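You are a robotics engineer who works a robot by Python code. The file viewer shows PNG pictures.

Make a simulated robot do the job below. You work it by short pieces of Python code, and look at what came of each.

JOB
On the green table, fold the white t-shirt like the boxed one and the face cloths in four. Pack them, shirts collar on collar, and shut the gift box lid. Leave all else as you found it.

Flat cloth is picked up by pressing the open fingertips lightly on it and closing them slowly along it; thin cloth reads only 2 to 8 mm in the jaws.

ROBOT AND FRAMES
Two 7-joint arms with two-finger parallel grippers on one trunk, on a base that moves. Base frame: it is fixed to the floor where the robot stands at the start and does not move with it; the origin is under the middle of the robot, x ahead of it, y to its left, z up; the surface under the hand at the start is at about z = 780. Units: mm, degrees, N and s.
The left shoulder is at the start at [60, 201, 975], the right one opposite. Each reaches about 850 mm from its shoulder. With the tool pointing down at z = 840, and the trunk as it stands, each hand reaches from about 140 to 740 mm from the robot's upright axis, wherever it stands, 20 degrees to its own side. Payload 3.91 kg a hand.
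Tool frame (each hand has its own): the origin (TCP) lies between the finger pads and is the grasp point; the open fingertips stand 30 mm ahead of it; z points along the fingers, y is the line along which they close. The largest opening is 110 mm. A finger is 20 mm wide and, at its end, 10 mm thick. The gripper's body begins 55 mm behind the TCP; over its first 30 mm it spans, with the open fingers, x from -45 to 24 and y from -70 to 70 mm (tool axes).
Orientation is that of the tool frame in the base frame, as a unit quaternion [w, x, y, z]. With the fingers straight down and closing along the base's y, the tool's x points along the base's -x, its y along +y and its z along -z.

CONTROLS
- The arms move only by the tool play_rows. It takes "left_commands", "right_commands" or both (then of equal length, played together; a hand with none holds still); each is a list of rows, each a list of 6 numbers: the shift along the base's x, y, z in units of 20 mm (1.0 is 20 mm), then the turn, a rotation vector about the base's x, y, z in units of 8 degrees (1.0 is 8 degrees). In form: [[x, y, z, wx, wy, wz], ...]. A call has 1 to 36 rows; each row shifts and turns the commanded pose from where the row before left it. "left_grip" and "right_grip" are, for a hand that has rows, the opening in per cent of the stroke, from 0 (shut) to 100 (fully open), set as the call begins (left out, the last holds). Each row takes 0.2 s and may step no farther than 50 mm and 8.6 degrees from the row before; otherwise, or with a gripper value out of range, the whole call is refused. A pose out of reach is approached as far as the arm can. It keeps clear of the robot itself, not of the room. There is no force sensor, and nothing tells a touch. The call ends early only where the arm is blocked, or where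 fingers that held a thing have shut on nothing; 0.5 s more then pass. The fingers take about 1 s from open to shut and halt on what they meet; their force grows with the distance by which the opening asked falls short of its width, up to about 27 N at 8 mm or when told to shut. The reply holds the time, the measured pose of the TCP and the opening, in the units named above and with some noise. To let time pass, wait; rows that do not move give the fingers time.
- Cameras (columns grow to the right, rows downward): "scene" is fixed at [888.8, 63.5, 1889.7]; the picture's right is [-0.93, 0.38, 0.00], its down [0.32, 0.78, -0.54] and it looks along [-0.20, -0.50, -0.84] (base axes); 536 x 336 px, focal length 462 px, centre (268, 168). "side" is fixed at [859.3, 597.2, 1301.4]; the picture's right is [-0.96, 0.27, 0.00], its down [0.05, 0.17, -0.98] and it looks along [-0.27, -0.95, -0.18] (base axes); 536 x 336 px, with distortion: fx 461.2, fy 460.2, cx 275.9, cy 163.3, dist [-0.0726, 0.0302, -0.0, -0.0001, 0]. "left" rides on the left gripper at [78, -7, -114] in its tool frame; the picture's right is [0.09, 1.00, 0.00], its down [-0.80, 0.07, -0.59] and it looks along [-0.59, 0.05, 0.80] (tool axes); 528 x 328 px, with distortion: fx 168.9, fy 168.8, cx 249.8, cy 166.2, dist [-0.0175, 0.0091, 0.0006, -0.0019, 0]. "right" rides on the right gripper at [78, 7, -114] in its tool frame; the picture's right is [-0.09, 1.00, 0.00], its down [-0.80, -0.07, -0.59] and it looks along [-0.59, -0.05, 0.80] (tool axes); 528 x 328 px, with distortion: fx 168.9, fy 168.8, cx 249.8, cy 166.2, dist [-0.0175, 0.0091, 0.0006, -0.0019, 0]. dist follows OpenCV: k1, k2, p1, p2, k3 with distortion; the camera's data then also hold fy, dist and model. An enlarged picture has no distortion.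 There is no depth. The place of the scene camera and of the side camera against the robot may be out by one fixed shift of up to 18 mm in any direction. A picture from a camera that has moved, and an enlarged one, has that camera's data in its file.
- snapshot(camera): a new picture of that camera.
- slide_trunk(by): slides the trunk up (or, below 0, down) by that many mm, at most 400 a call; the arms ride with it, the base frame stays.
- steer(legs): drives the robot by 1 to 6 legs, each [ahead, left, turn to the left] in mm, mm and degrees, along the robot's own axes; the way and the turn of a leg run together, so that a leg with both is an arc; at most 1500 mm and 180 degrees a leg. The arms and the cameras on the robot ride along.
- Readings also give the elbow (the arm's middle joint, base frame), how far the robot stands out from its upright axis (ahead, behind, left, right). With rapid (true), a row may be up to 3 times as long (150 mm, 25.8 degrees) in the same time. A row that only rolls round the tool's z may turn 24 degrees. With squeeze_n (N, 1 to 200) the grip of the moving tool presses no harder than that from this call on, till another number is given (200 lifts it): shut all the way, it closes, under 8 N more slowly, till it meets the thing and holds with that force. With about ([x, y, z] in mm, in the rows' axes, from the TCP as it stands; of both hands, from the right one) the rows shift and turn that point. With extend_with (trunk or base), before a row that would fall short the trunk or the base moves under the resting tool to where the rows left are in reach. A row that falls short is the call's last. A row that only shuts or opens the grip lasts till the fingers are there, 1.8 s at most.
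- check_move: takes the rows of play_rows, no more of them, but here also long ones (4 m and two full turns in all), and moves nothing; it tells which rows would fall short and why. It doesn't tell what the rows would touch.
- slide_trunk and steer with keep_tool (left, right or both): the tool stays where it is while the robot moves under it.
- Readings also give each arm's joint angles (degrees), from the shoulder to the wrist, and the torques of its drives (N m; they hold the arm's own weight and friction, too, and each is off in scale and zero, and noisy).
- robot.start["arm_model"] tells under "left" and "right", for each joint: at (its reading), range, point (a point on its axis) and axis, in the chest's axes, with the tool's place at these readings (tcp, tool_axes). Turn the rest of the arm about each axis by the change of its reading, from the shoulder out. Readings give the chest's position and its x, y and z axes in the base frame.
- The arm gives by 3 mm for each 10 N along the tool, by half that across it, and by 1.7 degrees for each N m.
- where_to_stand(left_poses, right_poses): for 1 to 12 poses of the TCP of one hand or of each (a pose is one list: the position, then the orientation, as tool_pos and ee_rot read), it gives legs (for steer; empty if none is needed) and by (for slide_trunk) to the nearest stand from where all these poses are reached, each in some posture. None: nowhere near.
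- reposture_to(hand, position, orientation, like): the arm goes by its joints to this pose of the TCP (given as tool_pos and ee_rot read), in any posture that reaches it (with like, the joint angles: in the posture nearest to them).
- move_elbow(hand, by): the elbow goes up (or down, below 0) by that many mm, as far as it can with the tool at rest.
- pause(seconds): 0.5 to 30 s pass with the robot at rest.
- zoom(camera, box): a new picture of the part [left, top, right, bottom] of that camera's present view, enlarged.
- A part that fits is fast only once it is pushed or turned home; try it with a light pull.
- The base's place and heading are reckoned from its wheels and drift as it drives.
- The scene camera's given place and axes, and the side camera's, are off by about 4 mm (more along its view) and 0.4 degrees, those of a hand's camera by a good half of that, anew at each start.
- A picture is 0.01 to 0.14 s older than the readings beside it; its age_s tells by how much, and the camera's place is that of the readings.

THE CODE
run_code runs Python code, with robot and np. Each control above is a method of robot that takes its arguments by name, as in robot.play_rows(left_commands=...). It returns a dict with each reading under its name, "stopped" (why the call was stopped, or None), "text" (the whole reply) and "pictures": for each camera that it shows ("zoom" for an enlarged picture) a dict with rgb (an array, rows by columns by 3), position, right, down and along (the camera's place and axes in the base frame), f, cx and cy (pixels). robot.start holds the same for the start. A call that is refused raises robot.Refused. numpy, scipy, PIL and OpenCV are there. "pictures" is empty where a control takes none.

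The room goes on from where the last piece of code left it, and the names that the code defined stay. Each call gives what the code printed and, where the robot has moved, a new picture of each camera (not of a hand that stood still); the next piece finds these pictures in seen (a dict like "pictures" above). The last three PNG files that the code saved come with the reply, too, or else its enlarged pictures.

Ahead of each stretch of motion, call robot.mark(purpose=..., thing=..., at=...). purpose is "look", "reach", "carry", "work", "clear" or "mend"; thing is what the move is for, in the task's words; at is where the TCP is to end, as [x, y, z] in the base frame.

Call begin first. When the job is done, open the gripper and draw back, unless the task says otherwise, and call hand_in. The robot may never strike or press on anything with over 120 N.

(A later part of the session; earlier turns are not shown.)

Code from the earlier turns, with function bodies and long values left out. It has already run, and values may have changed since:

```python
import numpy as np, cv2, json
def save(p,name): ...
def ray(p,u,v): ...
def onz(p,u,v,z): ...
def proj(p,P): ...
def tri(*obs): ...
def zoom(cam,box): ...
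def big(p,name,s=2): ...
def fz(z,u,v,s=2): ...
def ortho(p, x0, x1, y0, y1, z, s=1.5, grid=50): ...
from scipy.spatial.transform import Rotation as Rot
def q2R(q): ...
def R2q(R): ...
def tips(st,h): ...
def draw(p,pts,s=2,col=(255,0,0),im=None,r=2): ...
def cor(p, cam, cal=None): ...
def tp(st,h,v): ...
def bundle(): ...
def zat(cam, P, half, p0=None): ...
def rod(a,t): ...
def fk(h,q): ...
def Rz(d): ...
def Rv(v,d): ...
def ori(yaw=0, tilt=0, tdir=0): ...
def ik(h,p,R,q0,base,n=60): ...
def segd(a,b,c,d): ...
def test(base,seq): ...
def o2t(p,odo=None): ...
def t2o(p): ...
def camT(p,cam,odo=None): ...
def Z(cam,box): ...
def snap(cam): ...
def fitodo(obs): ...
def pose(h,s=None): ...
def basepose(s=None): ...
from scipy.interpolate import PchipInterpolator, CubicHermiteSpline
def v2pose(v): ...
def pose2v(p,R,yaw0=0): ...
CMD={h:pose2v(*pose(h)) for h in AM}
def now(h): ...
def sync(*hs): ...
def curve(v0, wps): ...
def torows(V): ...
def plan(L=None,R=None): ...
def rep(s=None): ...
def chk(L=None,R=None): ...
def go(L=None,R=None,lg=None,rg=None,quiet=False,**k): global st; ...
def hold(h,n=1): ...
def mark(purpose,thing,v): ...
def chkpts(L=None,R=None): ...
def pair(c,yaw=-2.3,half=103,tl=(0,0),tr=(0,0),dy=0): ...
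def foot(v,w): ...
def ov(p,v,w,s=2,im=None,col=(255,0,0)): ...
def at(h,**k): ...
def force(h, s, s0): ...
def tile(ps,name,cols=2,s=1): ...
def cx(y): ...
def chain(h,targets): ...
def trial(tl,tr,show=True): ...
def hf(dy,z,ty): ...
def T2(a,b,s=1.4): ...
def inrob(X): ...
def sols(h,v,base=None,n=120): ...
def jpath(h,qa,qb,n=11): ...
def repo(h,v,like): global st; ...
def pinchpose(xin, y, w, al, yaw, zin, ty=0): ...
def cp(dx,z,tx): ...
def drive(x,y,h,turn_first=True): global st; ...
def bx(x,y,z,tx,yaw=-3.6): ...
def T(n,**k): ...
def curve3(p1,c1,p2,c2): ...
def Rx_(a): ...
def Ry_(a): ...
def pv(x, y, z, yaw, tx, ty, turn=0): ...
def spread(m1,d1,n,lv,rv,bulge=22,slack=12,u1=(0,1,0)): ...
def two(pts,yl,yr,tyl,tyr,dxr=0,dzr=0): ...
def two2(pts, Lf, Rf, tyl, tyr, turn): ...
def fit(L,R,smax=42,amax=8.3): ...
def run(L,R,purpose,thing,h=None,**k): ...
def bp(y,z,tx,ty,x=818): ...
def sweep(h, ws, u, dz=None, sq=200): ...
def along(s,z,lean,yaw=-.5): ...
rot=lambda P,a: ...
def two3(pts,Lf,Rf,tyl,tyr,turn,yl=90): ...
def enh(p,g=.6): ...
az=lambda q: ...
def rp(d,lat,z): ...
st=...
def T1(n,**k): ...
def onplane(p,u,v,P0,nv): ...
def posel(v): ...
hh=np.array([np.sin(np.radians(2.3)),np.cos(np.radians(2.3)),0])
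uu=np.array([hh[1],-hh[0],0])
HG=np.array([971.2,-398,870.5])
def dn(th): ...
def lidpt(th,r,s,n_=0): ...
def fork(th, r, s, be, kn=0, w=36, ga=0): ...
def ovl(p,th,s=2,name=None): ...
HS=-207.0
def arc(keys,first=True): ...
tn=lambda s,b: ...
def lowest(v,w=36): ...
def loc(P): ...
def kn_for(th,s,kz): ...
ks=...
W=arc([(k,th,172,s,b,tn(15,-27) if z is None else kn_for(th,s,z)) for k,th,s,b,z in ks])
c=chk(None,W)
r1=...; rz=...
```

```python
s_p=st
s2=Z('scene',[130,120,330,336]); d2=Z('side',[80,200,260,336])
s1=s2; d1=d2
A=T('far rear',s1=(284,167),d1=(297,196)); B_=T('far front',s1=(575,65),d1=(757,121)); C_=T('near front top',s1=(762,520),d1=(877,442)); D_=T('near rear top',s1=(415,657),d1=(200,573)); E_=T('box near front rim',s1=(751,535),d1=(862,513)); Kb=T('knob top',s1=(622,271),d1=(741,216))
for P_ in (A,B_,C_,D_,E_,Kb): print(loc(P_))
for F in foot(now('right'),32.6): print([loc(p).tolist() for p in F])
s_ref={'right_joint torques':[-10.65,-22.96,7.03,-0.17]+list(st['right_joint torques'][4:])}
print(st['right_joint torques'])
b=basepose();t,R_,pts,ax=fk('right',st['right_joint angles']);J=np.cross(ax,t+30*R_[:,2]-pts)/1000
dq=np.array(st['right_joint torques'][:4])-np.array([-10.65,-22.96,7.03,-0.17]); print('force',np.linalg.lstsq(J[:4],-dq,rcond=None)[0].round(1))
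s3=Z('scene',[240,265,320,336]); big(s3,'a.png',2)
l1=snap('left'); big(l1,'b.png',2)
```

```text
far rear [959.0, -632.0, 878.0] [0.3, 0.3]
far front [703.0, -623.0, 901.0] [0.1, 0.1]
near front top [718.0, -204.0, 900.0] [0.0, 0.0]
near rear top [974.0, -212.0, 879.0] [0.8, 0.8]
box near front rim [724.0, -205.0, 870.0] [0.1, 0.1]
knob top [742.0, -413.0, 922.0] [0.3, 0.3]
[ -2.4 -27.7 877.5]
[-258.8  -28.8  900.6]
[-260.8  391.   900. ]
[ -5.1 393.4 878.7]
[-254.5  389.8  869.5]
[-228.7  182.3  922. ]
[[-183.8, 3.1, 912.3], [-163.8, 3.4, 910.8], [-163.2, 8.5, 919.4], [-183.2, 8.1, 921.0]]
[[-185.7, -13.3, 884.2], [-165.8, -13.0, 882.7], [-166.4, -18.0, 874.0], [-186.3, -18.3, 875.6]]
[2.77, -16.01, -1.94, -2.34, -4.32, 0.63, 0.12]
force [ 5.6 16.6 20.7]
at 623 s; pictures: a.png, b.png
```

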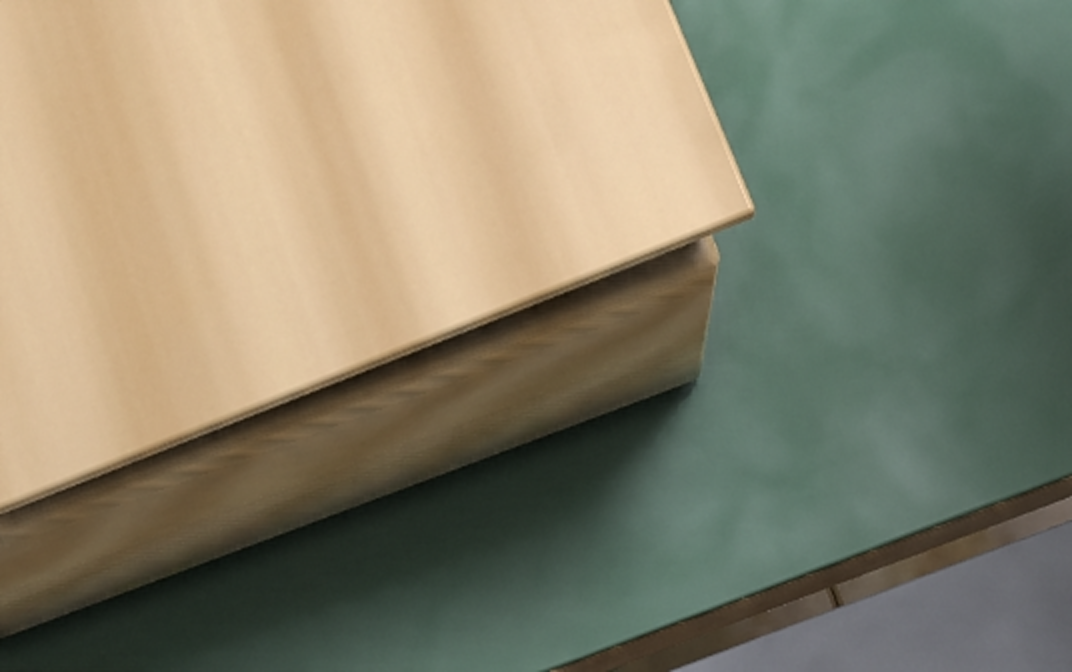

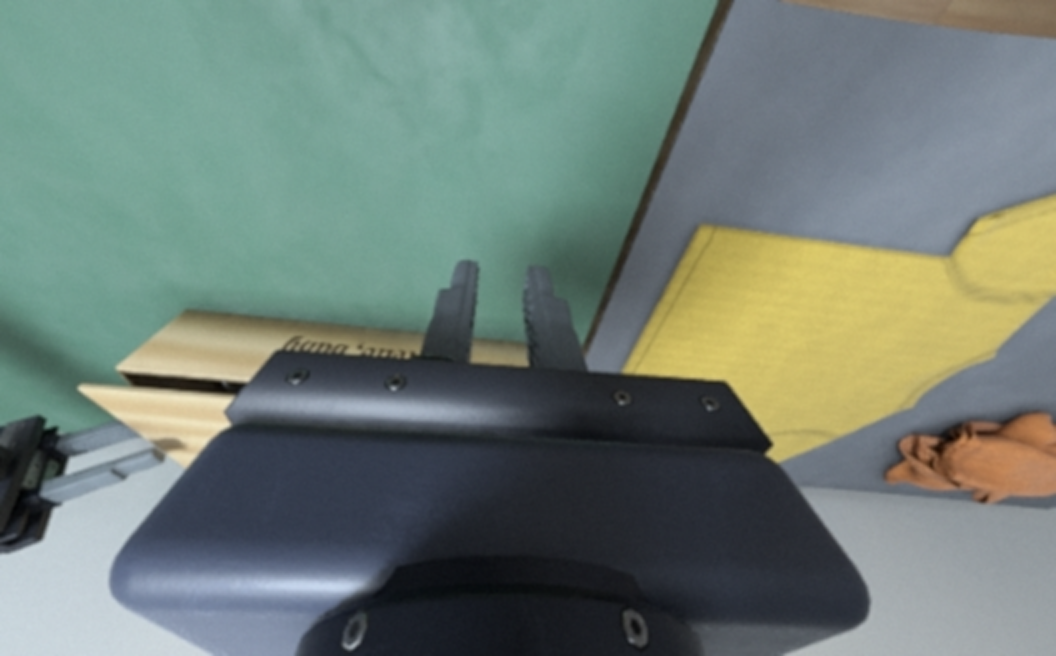

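```python
ks=[(0,5,-22,-32,872),(3,5,-11,-31,878.5),(9,6,14,-30,881),(12,7,16,-29,887)]
W=arc([(k,th,172,s,b,kn_for(th,s,z)) for k,th,s,b,z in ks])
L=[(6,pv(640,-330,975,0,2,0,-1)),(12,pv(745,-385,955,0,0,0,-2.3))]
c=chk(L,W)
if 'every row' in c['text']:
    mark('mend','gift box',W[-1]); go(L,W,lg=46)
    l1=snap('left'); s1=Z('scene',[130,120,330,336]); d1=Z('side',[80,200,260,336]); lz=Z('left',[170,80,330,200])
    big(lz,'a.png',2); big(s1,'b.png',2); big(d1,'c.png',2)
```

```text
left_commands 12 max step 24.9 0.5
right_commands 12 max step 5.1 0.6
every row is in reach
l tip [745.3, -385.0, 954.5, -2.2, -0.3, -0.1] off [0.3, 0.0, -0.5] w 45.6 q [-31, 51, -41, 53, 11, 85, 0] tq [-6.93, -17.69, -1.13, -6.35]
r tip [792.9, -575.5, 902.4, 173.6, -1.7, 61.1] off [-1.8, -2.1, -0.2] w 37.1 q [25, 75, 69, 48, -25, 76, -162] tq [-12.65, -22.32, 7.75, -0.38]
t 625.9 chest z 974.4 stopped None
at 626 s; pictures: scene, right, left, side, a.png, b.png, c.png
```

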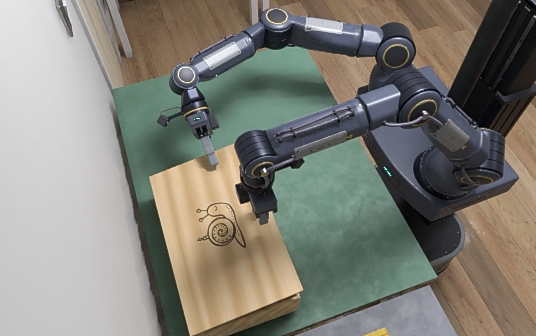

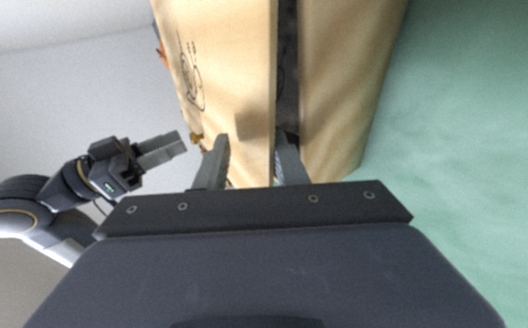

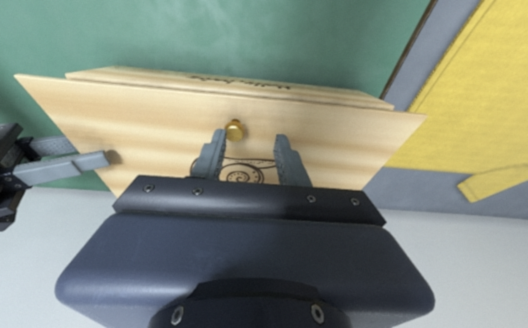

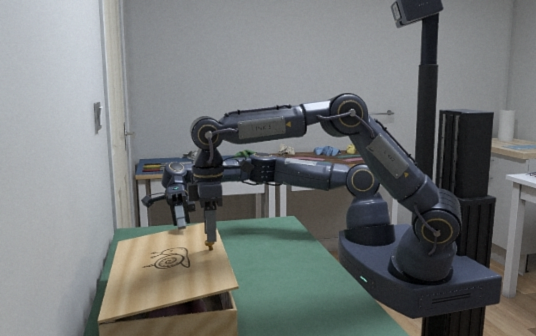

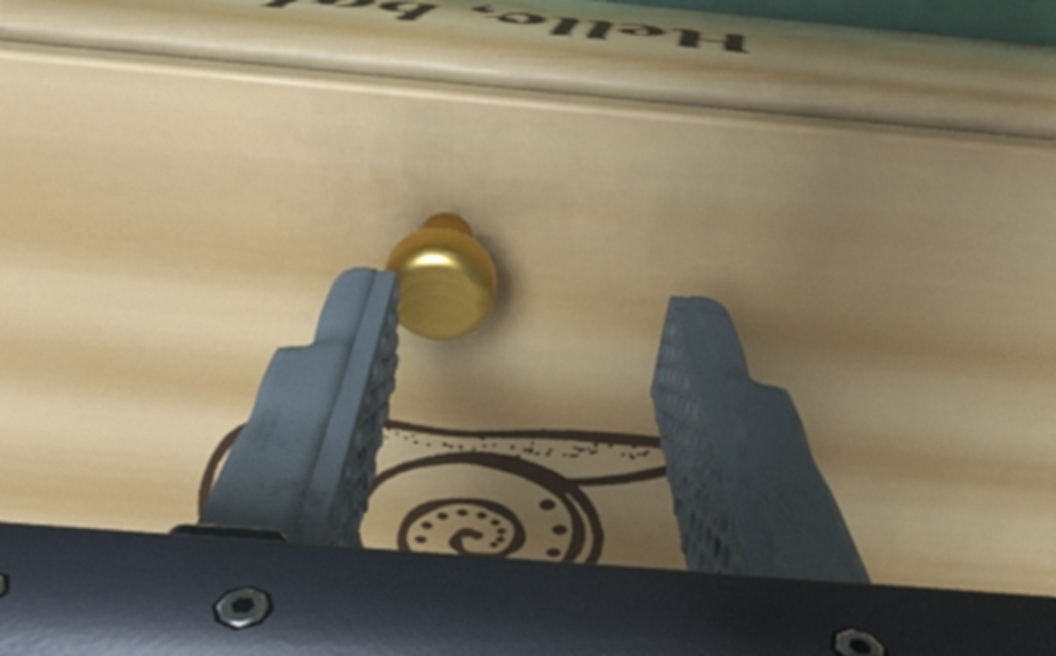

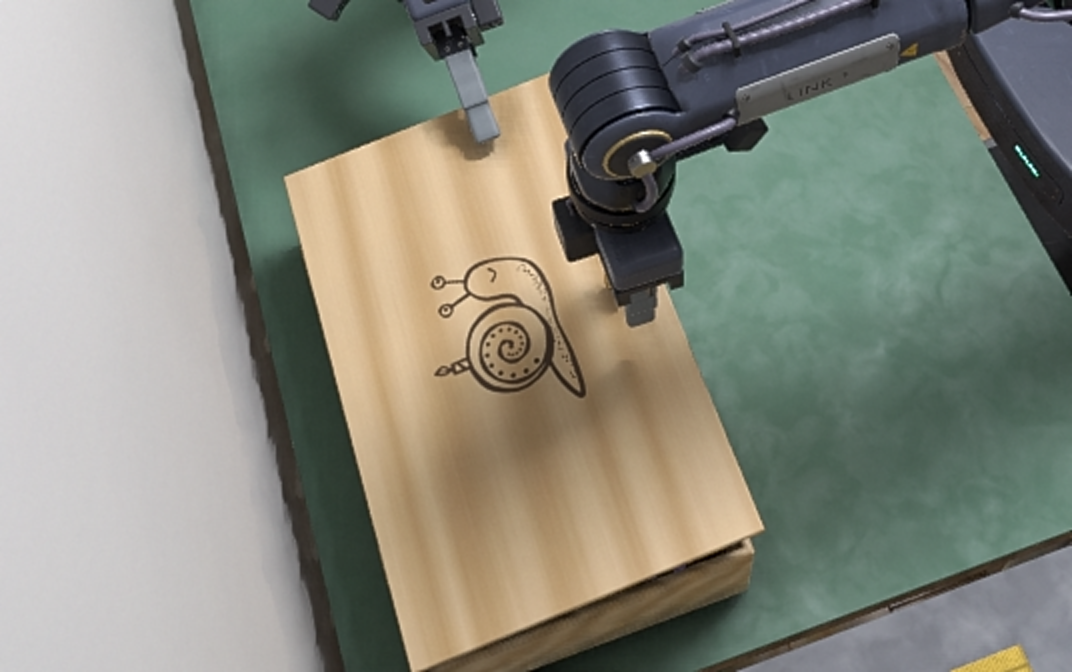

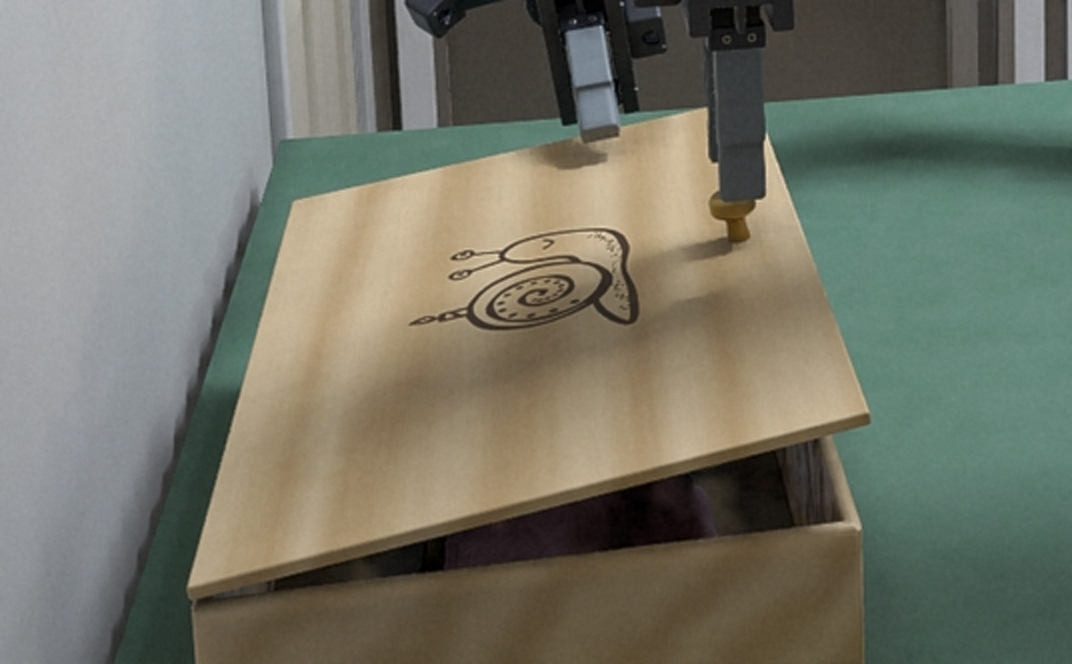

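```python
A=T('far rear',s1=(285,177),d1=(293,201)); C_=T('near front top',s1=(764,529),d1=(869,414)); E_=T('box near front rim',s1=(755,549),d1=(861,527))
Kb=T('knob top',lz=(444,298),d1=(732,198))
Ks=T('stem foot',lz=(448,226),d1=(739,238))
for P_ in (A,C_,E_,Kb,Ks): print(loc(P_))
for F in foot(now('right'),37): print([loc(p).tolist() for p in F])
rz=Z('right',[230,70,330,190]); big(rz,'a.png',2)
print(st['right_joint torques'])
```

```text
far rear [961.0, -622.0, 878.0] [0.3, 0.3]
near front top [723.0, -193.0, 918.0] [0.2, 0.2]
box near front rim [726.0, -195.0, 869.0] [0.6, 0.6]
knob top [748.0, -401.0, 936.0] [0.1, 0.1]
stem foot [743.0, -403.0, 914.0] [1.5, 1.5]
[ -1.2 -17.1 878.4]
[-256.2  402.4  917.8]
[-253.   400.1  869.1]
[-223.2  194.5  936. ]
[-227.6  193.1  914.3]
[[-179.0, 31.5, 919.7], [-159.2, 31.5, 917.3], [-158.1, 36.4, 925.9], [-178.0, 36.4, 928.4]]
[[-182.9, 13.5, 887.6], [-163.1, 13.5, 885.2], [-164.1, 8.7, 876.5], [-184.0, 8.7, 878.9]]
[-12.65, -22.32, 7.75, -0.38, 2.3, -0.22, -0.01]
at 626 s; pictures: a.png
```

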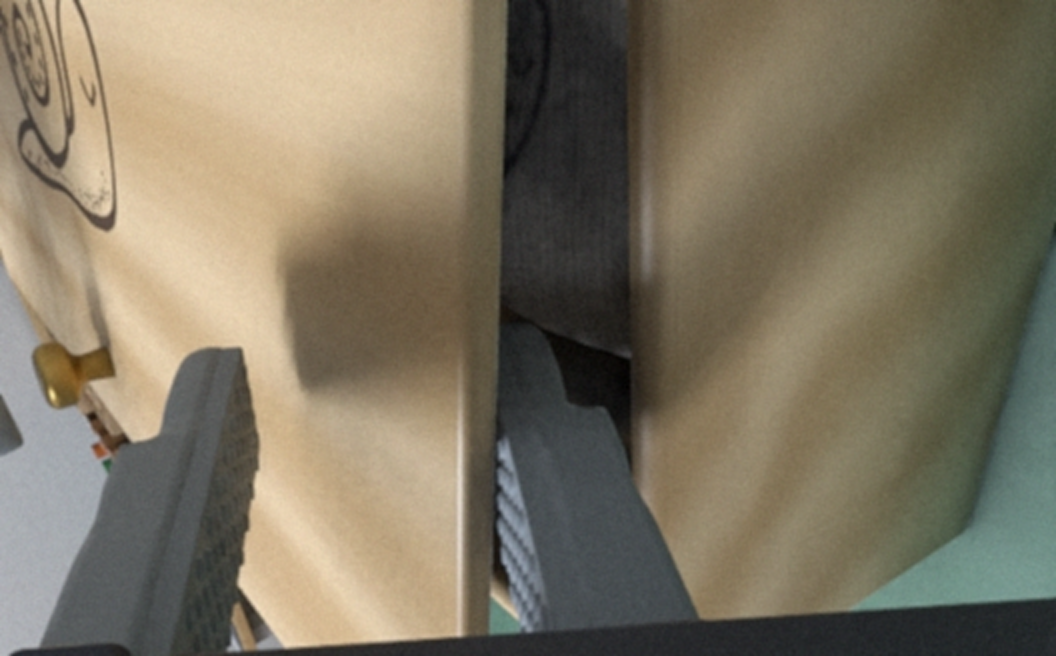

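```python
g=pv(747.5,-401.5,921,0,0,0,-2.3)
ok=run([(2,pv(747,-399.5,946,0,0,0,-2.3)),(5,g)],None,'reach','gift box lid knob',h='left',quiet=True)
if ok:
    go(hold('left',3),None,lg=0,squeeze_n=12)
    d1=Z('side',[170,200,250,280]); lz=Z('left',[170,80,330,200]); tile([d1,lz],'a.png',2,1.5)
```

```text
left_commands 5 max step 10.2 0.0
every row is in reach
l tip [747.9, -402.3, 921.6, -2.2, -0.3, -0.1] off [0.4, -0.8, 0.6] w 21.8 q [-32, 54, -40, 55, 11, 80, 1] tq [-5.73, -17.72, -1.97, -6.81]
r tip [792.6, -575.1, 903.2, 173.8, -1.7, 61.2] off [-2.0, -1.7, 0.5] w 37.1 q [25, 75, 69, 48, -25, 76, -162] tq [-12.13, -22.35, 7.58, -0.09]
t 629.3 chest z 974.4 stopped None
at 629 s; pictures: scene, left, side, a.png
```

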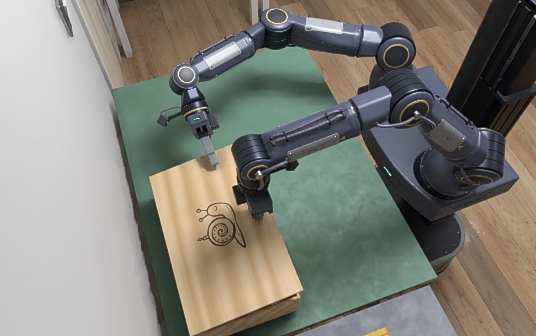

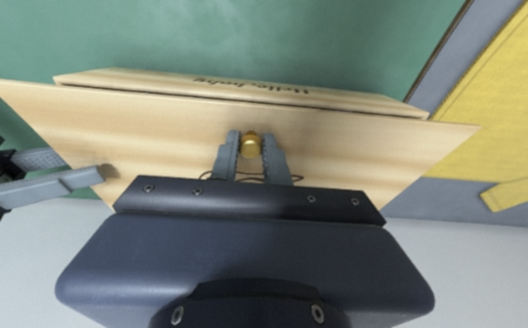

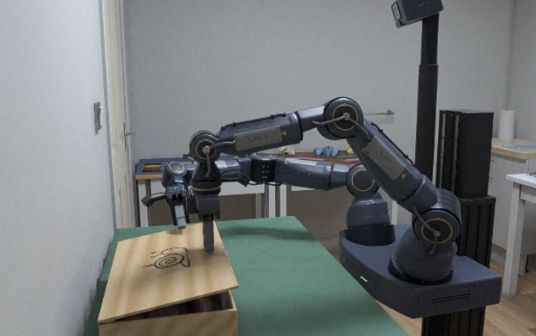

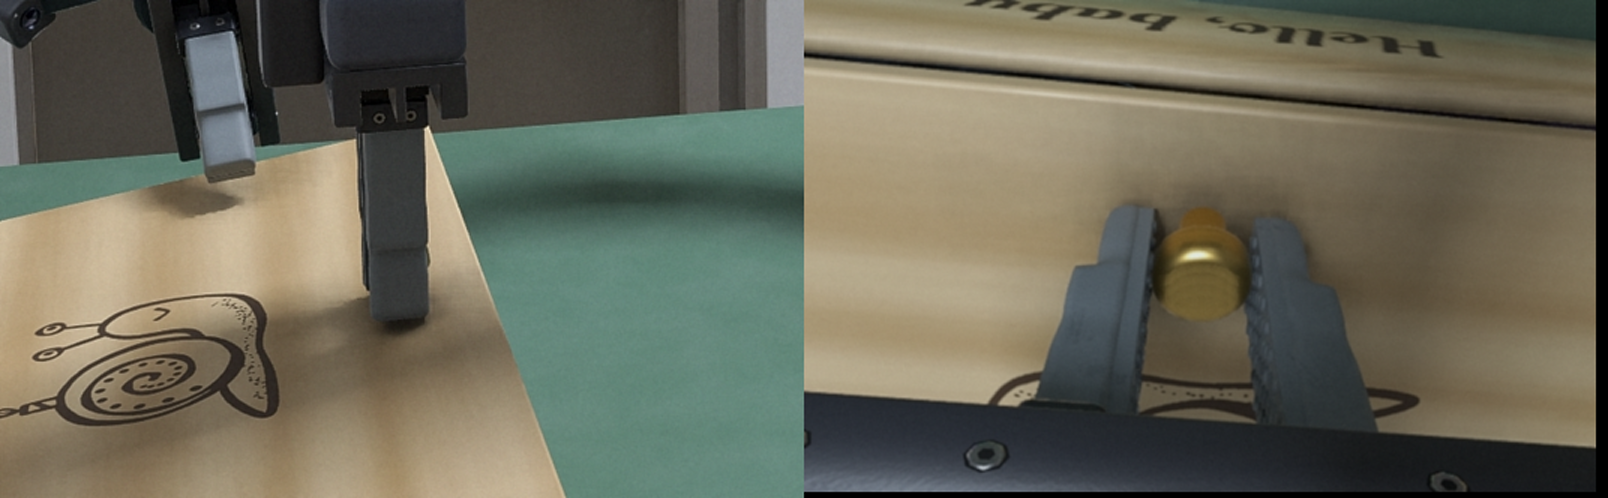

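```python
H2=HG-1.0*uu
def swing(v,deg):   # open the lid further by deg
    p,R=v2pose(v); Q=Rot.from_rotvec(hh*np.radians(deg)).as_matrix(); return pose2v(H2+Q@(p-H2),Q@R,v[3])
v0=CMD['left'].copy(); print(swing(v0,-9).round(1))
ang=CubicHermiteSpline([0,3,11],[0,.5,-9.1],[0,0,-.3])(np.arange(12))
WL=np.array([swing(v0,a) for a in ang])
r0=CMD['right'].copy(); r1_=r0.copy(); r1_[:3]+=-62*hh+[0,0,2]
r2_=r0.copy(); r2_[:3]=[765,-720,935]; r2_[3]=160; r2_[5]=50
R=[(4,r1_),(11,r2_)]
c=chk(WL,R)
if 'every row' in c['text']:
    s_b=st; mark('work','gift box lid',WL[-1]); go(WL,R)
    print('force on left',force('left',st,s_b))
    d1=Z('side',[80,200,260,336]); lz=snap('left'); rz=Z('right',[130,0,430,200]); big(d1,'a.png',2); big(lz,'b.png',2); big(rz,'c.png',2)
```

```text
[ 7.423e+02 -4.013e+02  8.856e+02 -2.300e+00  9.000e+00 -4.000e-01]
left_commands 11 max step 7.1 1.7
right_commands 11 max step 18.0 3.6
every row is in reach
l tip [743.4, -402.1, 886.0, -2.2, 8.9, -0.5] off [1.1, -0.8, 0.8] w 21.8 q [-36, 49, -40, 72, 10, 60, 1] tq [-4.88, -15.91, -2.41, -5.65]
r tip [763.2, -720.6, 935.2, 160.0, -1.7, 50.1] off [-1.8, -0.6, 0.2] w 36.0 q [33, 63, 65, 45, -24, 91, -152] tq [-9.04, -21.6, 5.68, -2.26]
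t 632.5 chest z 974.4 stopped None
force on left [ 0.1 -0.8  3.7]
at 633 s; pictures: scene, right, left, side, a.png, b.png, c.png
```

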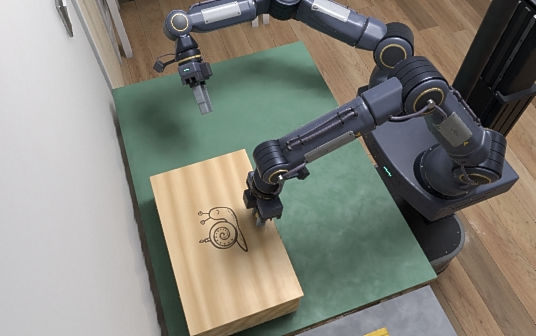

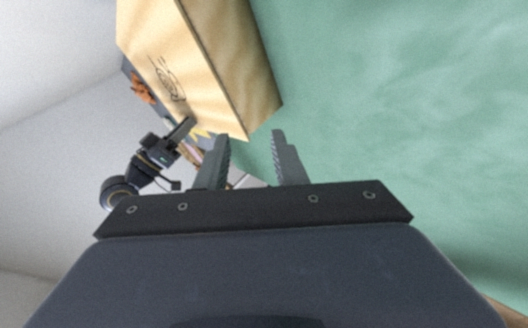

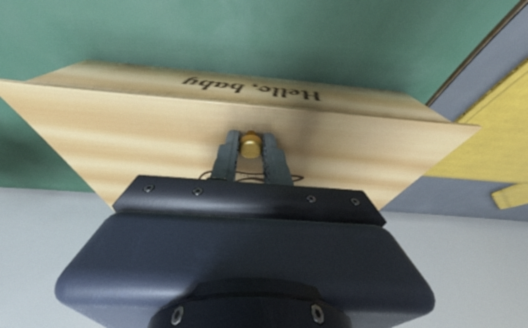

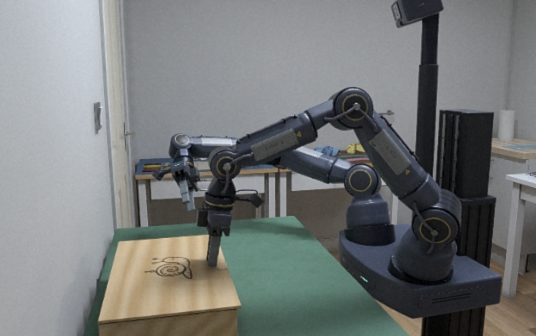

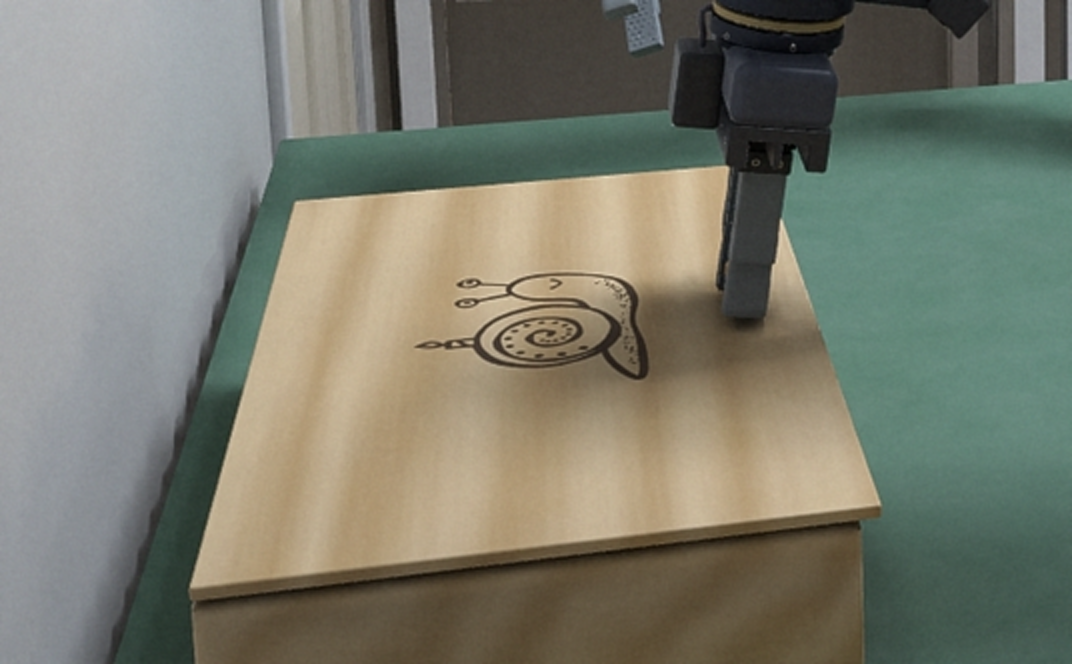

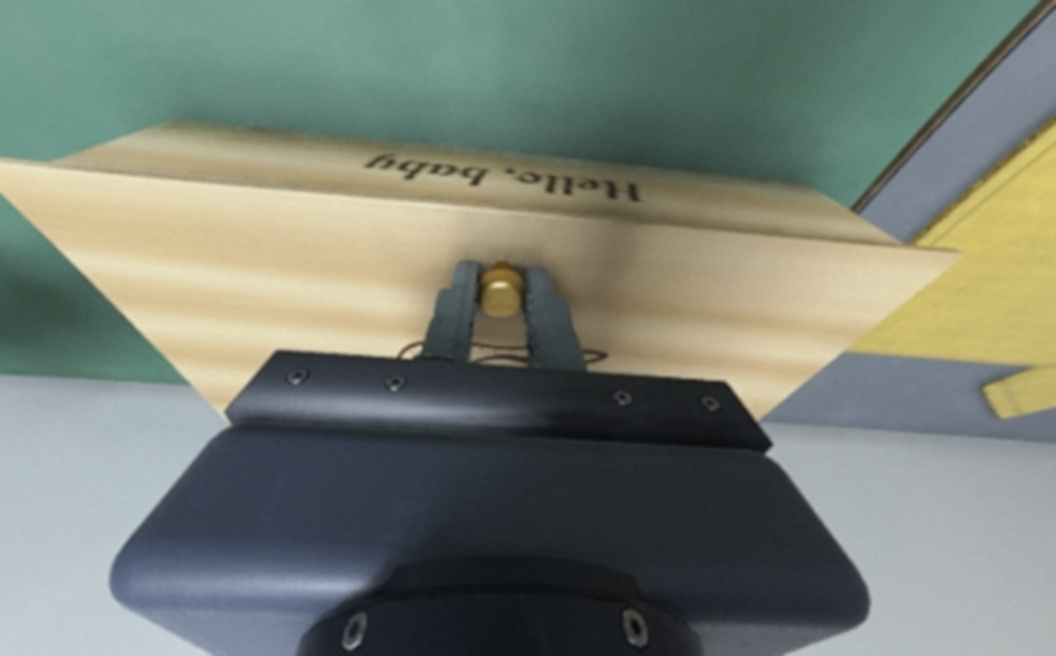

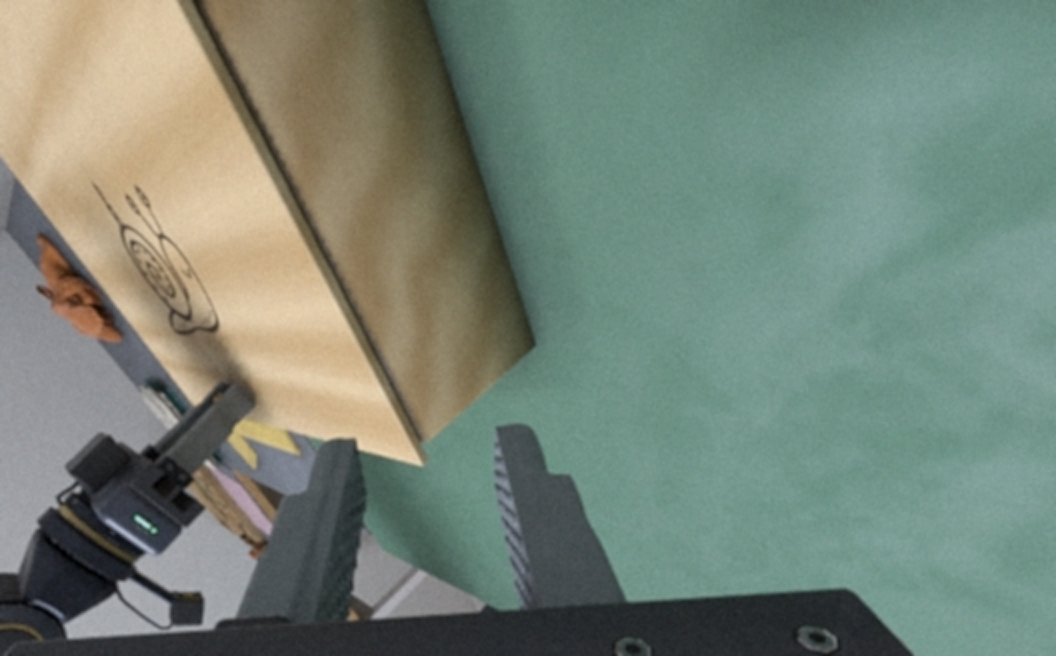

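```python
l0=CMD['left'].copy(); l1_=l0.copy(); l1_[2]+=1
l2_=l0.copy(); l2_[0]-=12; l2_[2]+=55
L=[(3,l1_),(7,l2_),(15,pv(560,-300,990,0,5,0))]
r3=CMD['right'].copy(); r3[:3]=[600,-800,980]; r3[3]=135; r3[4]=0; r3[5]=32
R=[(15,r3)]
ok=run(L,R,'clear','gift box lid',h='left',lg=80,rg=80,squeeze_n=200)
s1=Z('scene',[130,120,330,336]); da=Z('side',[90,300,170,336]); db=Z('side',[180,290,260,336]); d1=Z('side',[80,200,260,336])
tile([da,db],'a.png',2,1.5); big(s1,'b.png',2); big(d1,'c.png',2)
```

```text
left_commands 15 max step 34.1 0.8
right_commands 15 max step 16.3 2.6
every row is in reach
l tip [560.4, -300.1, 990.0, -0.1, 5.0, -0.2] off [0.4, -0.1, 0.0] w 79.9 q [-61, 11, -57, 101, -11, 70, 8] tq [-2.85, -2.19, 1.14, -6.74]
r tip [598.5, -799.4, 980.4, 134.9, 0.1, 32.2] off [-1.5, 0.6, 0.4] w 79.9 q [62, 31, 69, 83, -17, 84, -130] tq [-5.23, -15.82, 5.79, -3.92]
t 636.0 chest z 973.9 stopped None
at 636 s; pictures: scene, right, left, side, a.png, b.png, c.png
```

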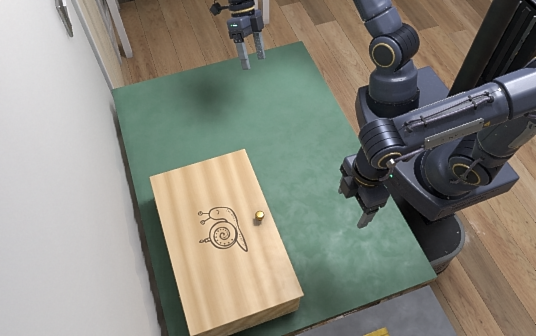

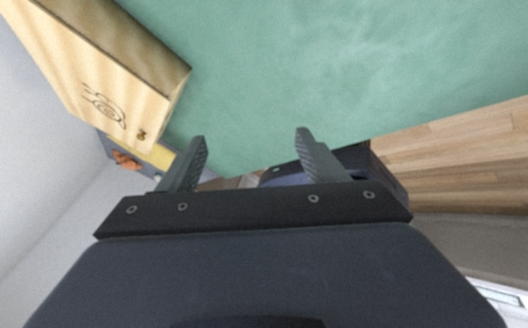

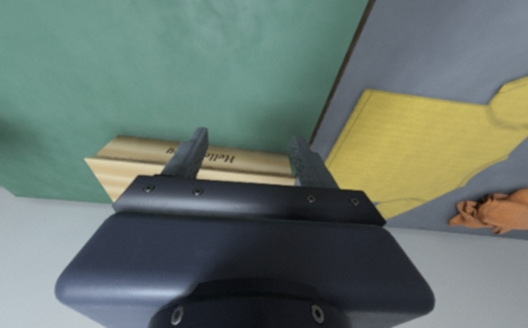

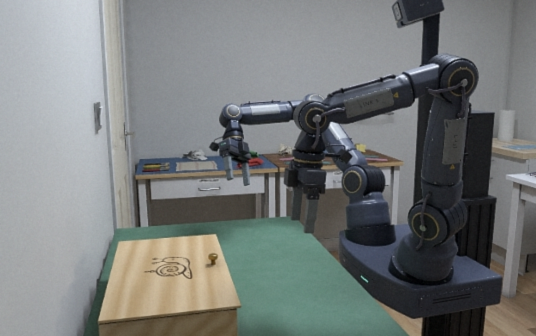

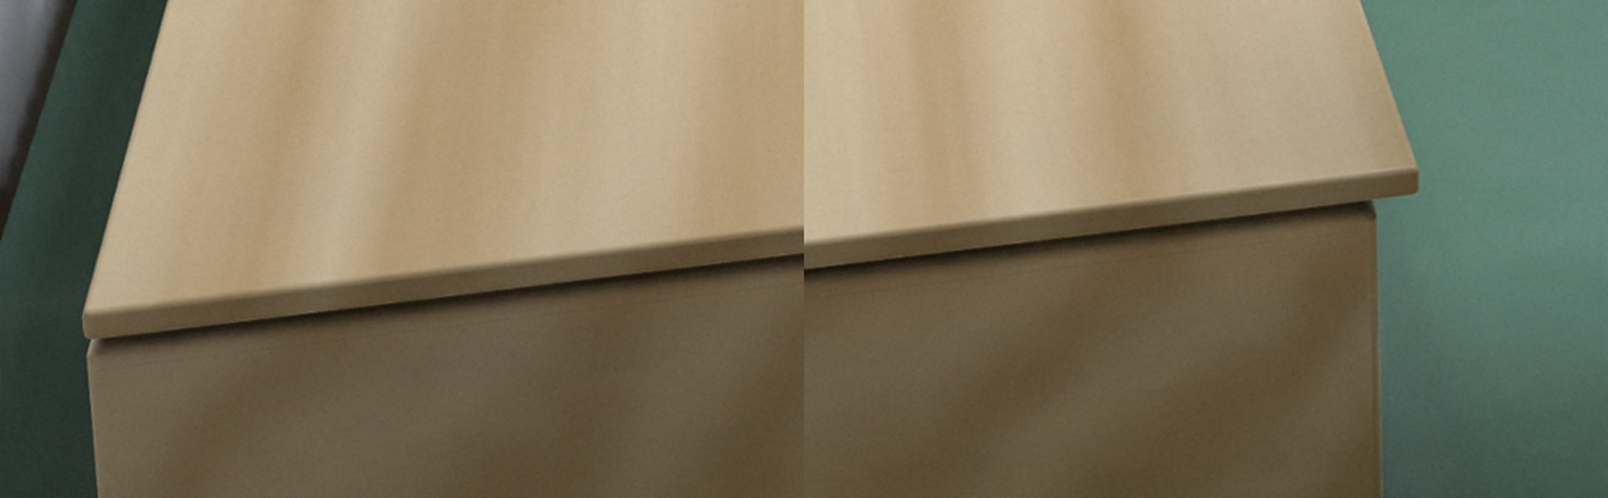

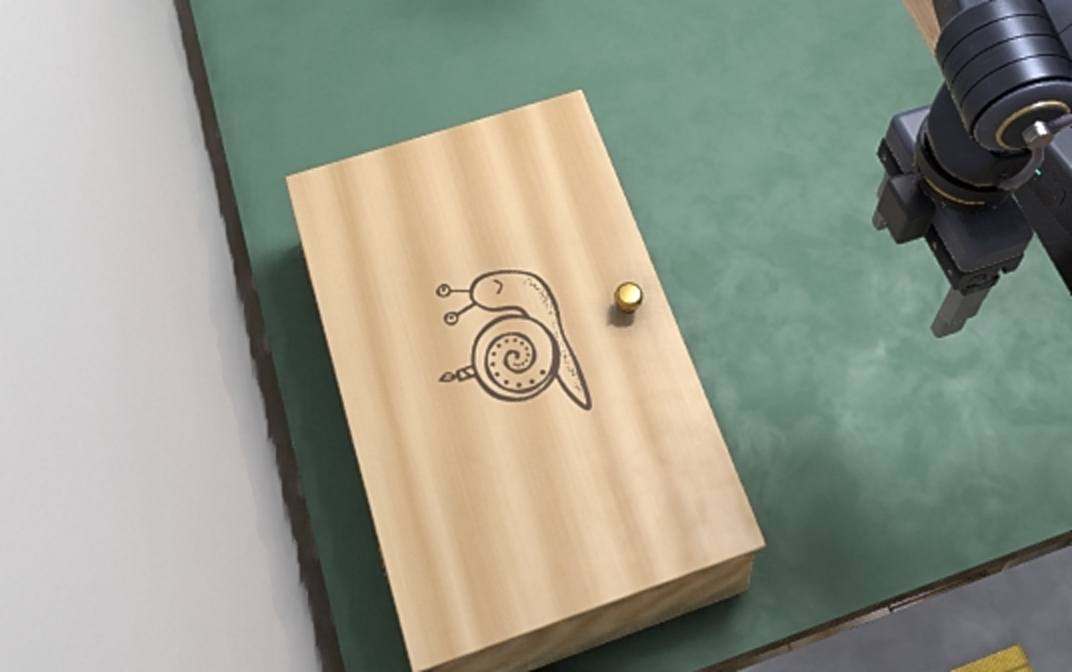

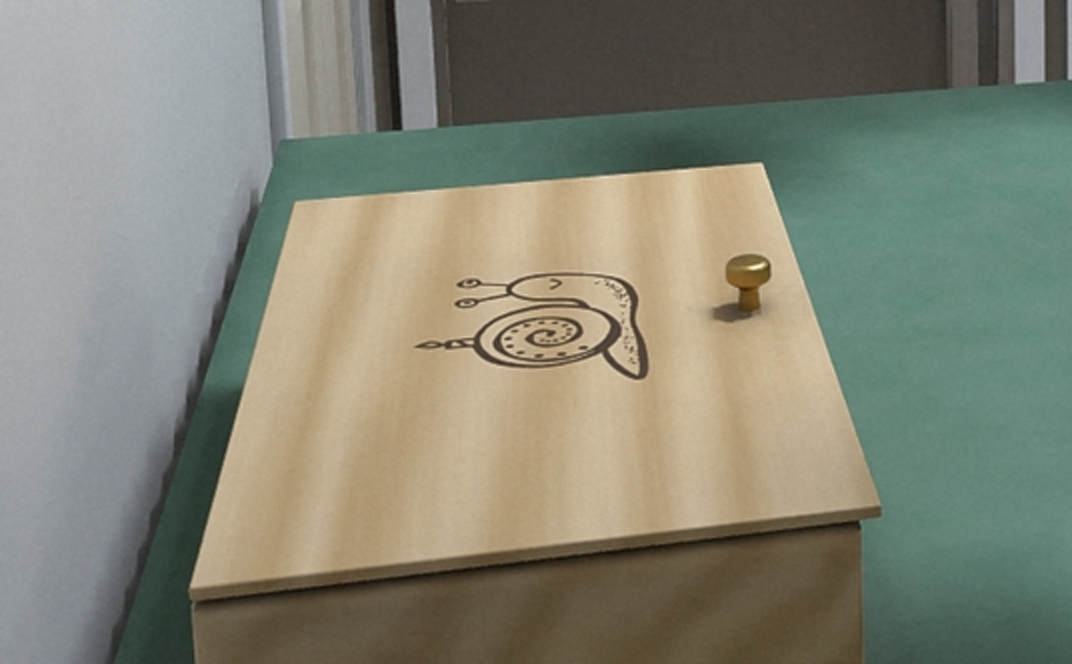

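```python
for n,a,b in (('far rear',(287,177),(295,202)),('far front',(582,90),(762,163)),('near front',(765,545),(880,506))):
    print(loc(T(n,s1=a,d1=b)))
```

```text
far rear [960.0, -622.0, 878.0] [0.5, 0.5]
[ -2.5 -17.  877.8]
far front [702.0, -611.0, 879.0] [0.2, 0.2]
[-260.   -16.9  878.9]
near front [719.0, -192.0, 878.0] [0.0, 0.0]
[-259.8  402.3  878.2]
at 636 s; pictures: none, as the robot has not moved
```

Request:
hand_in()

```text
Handed in.
```

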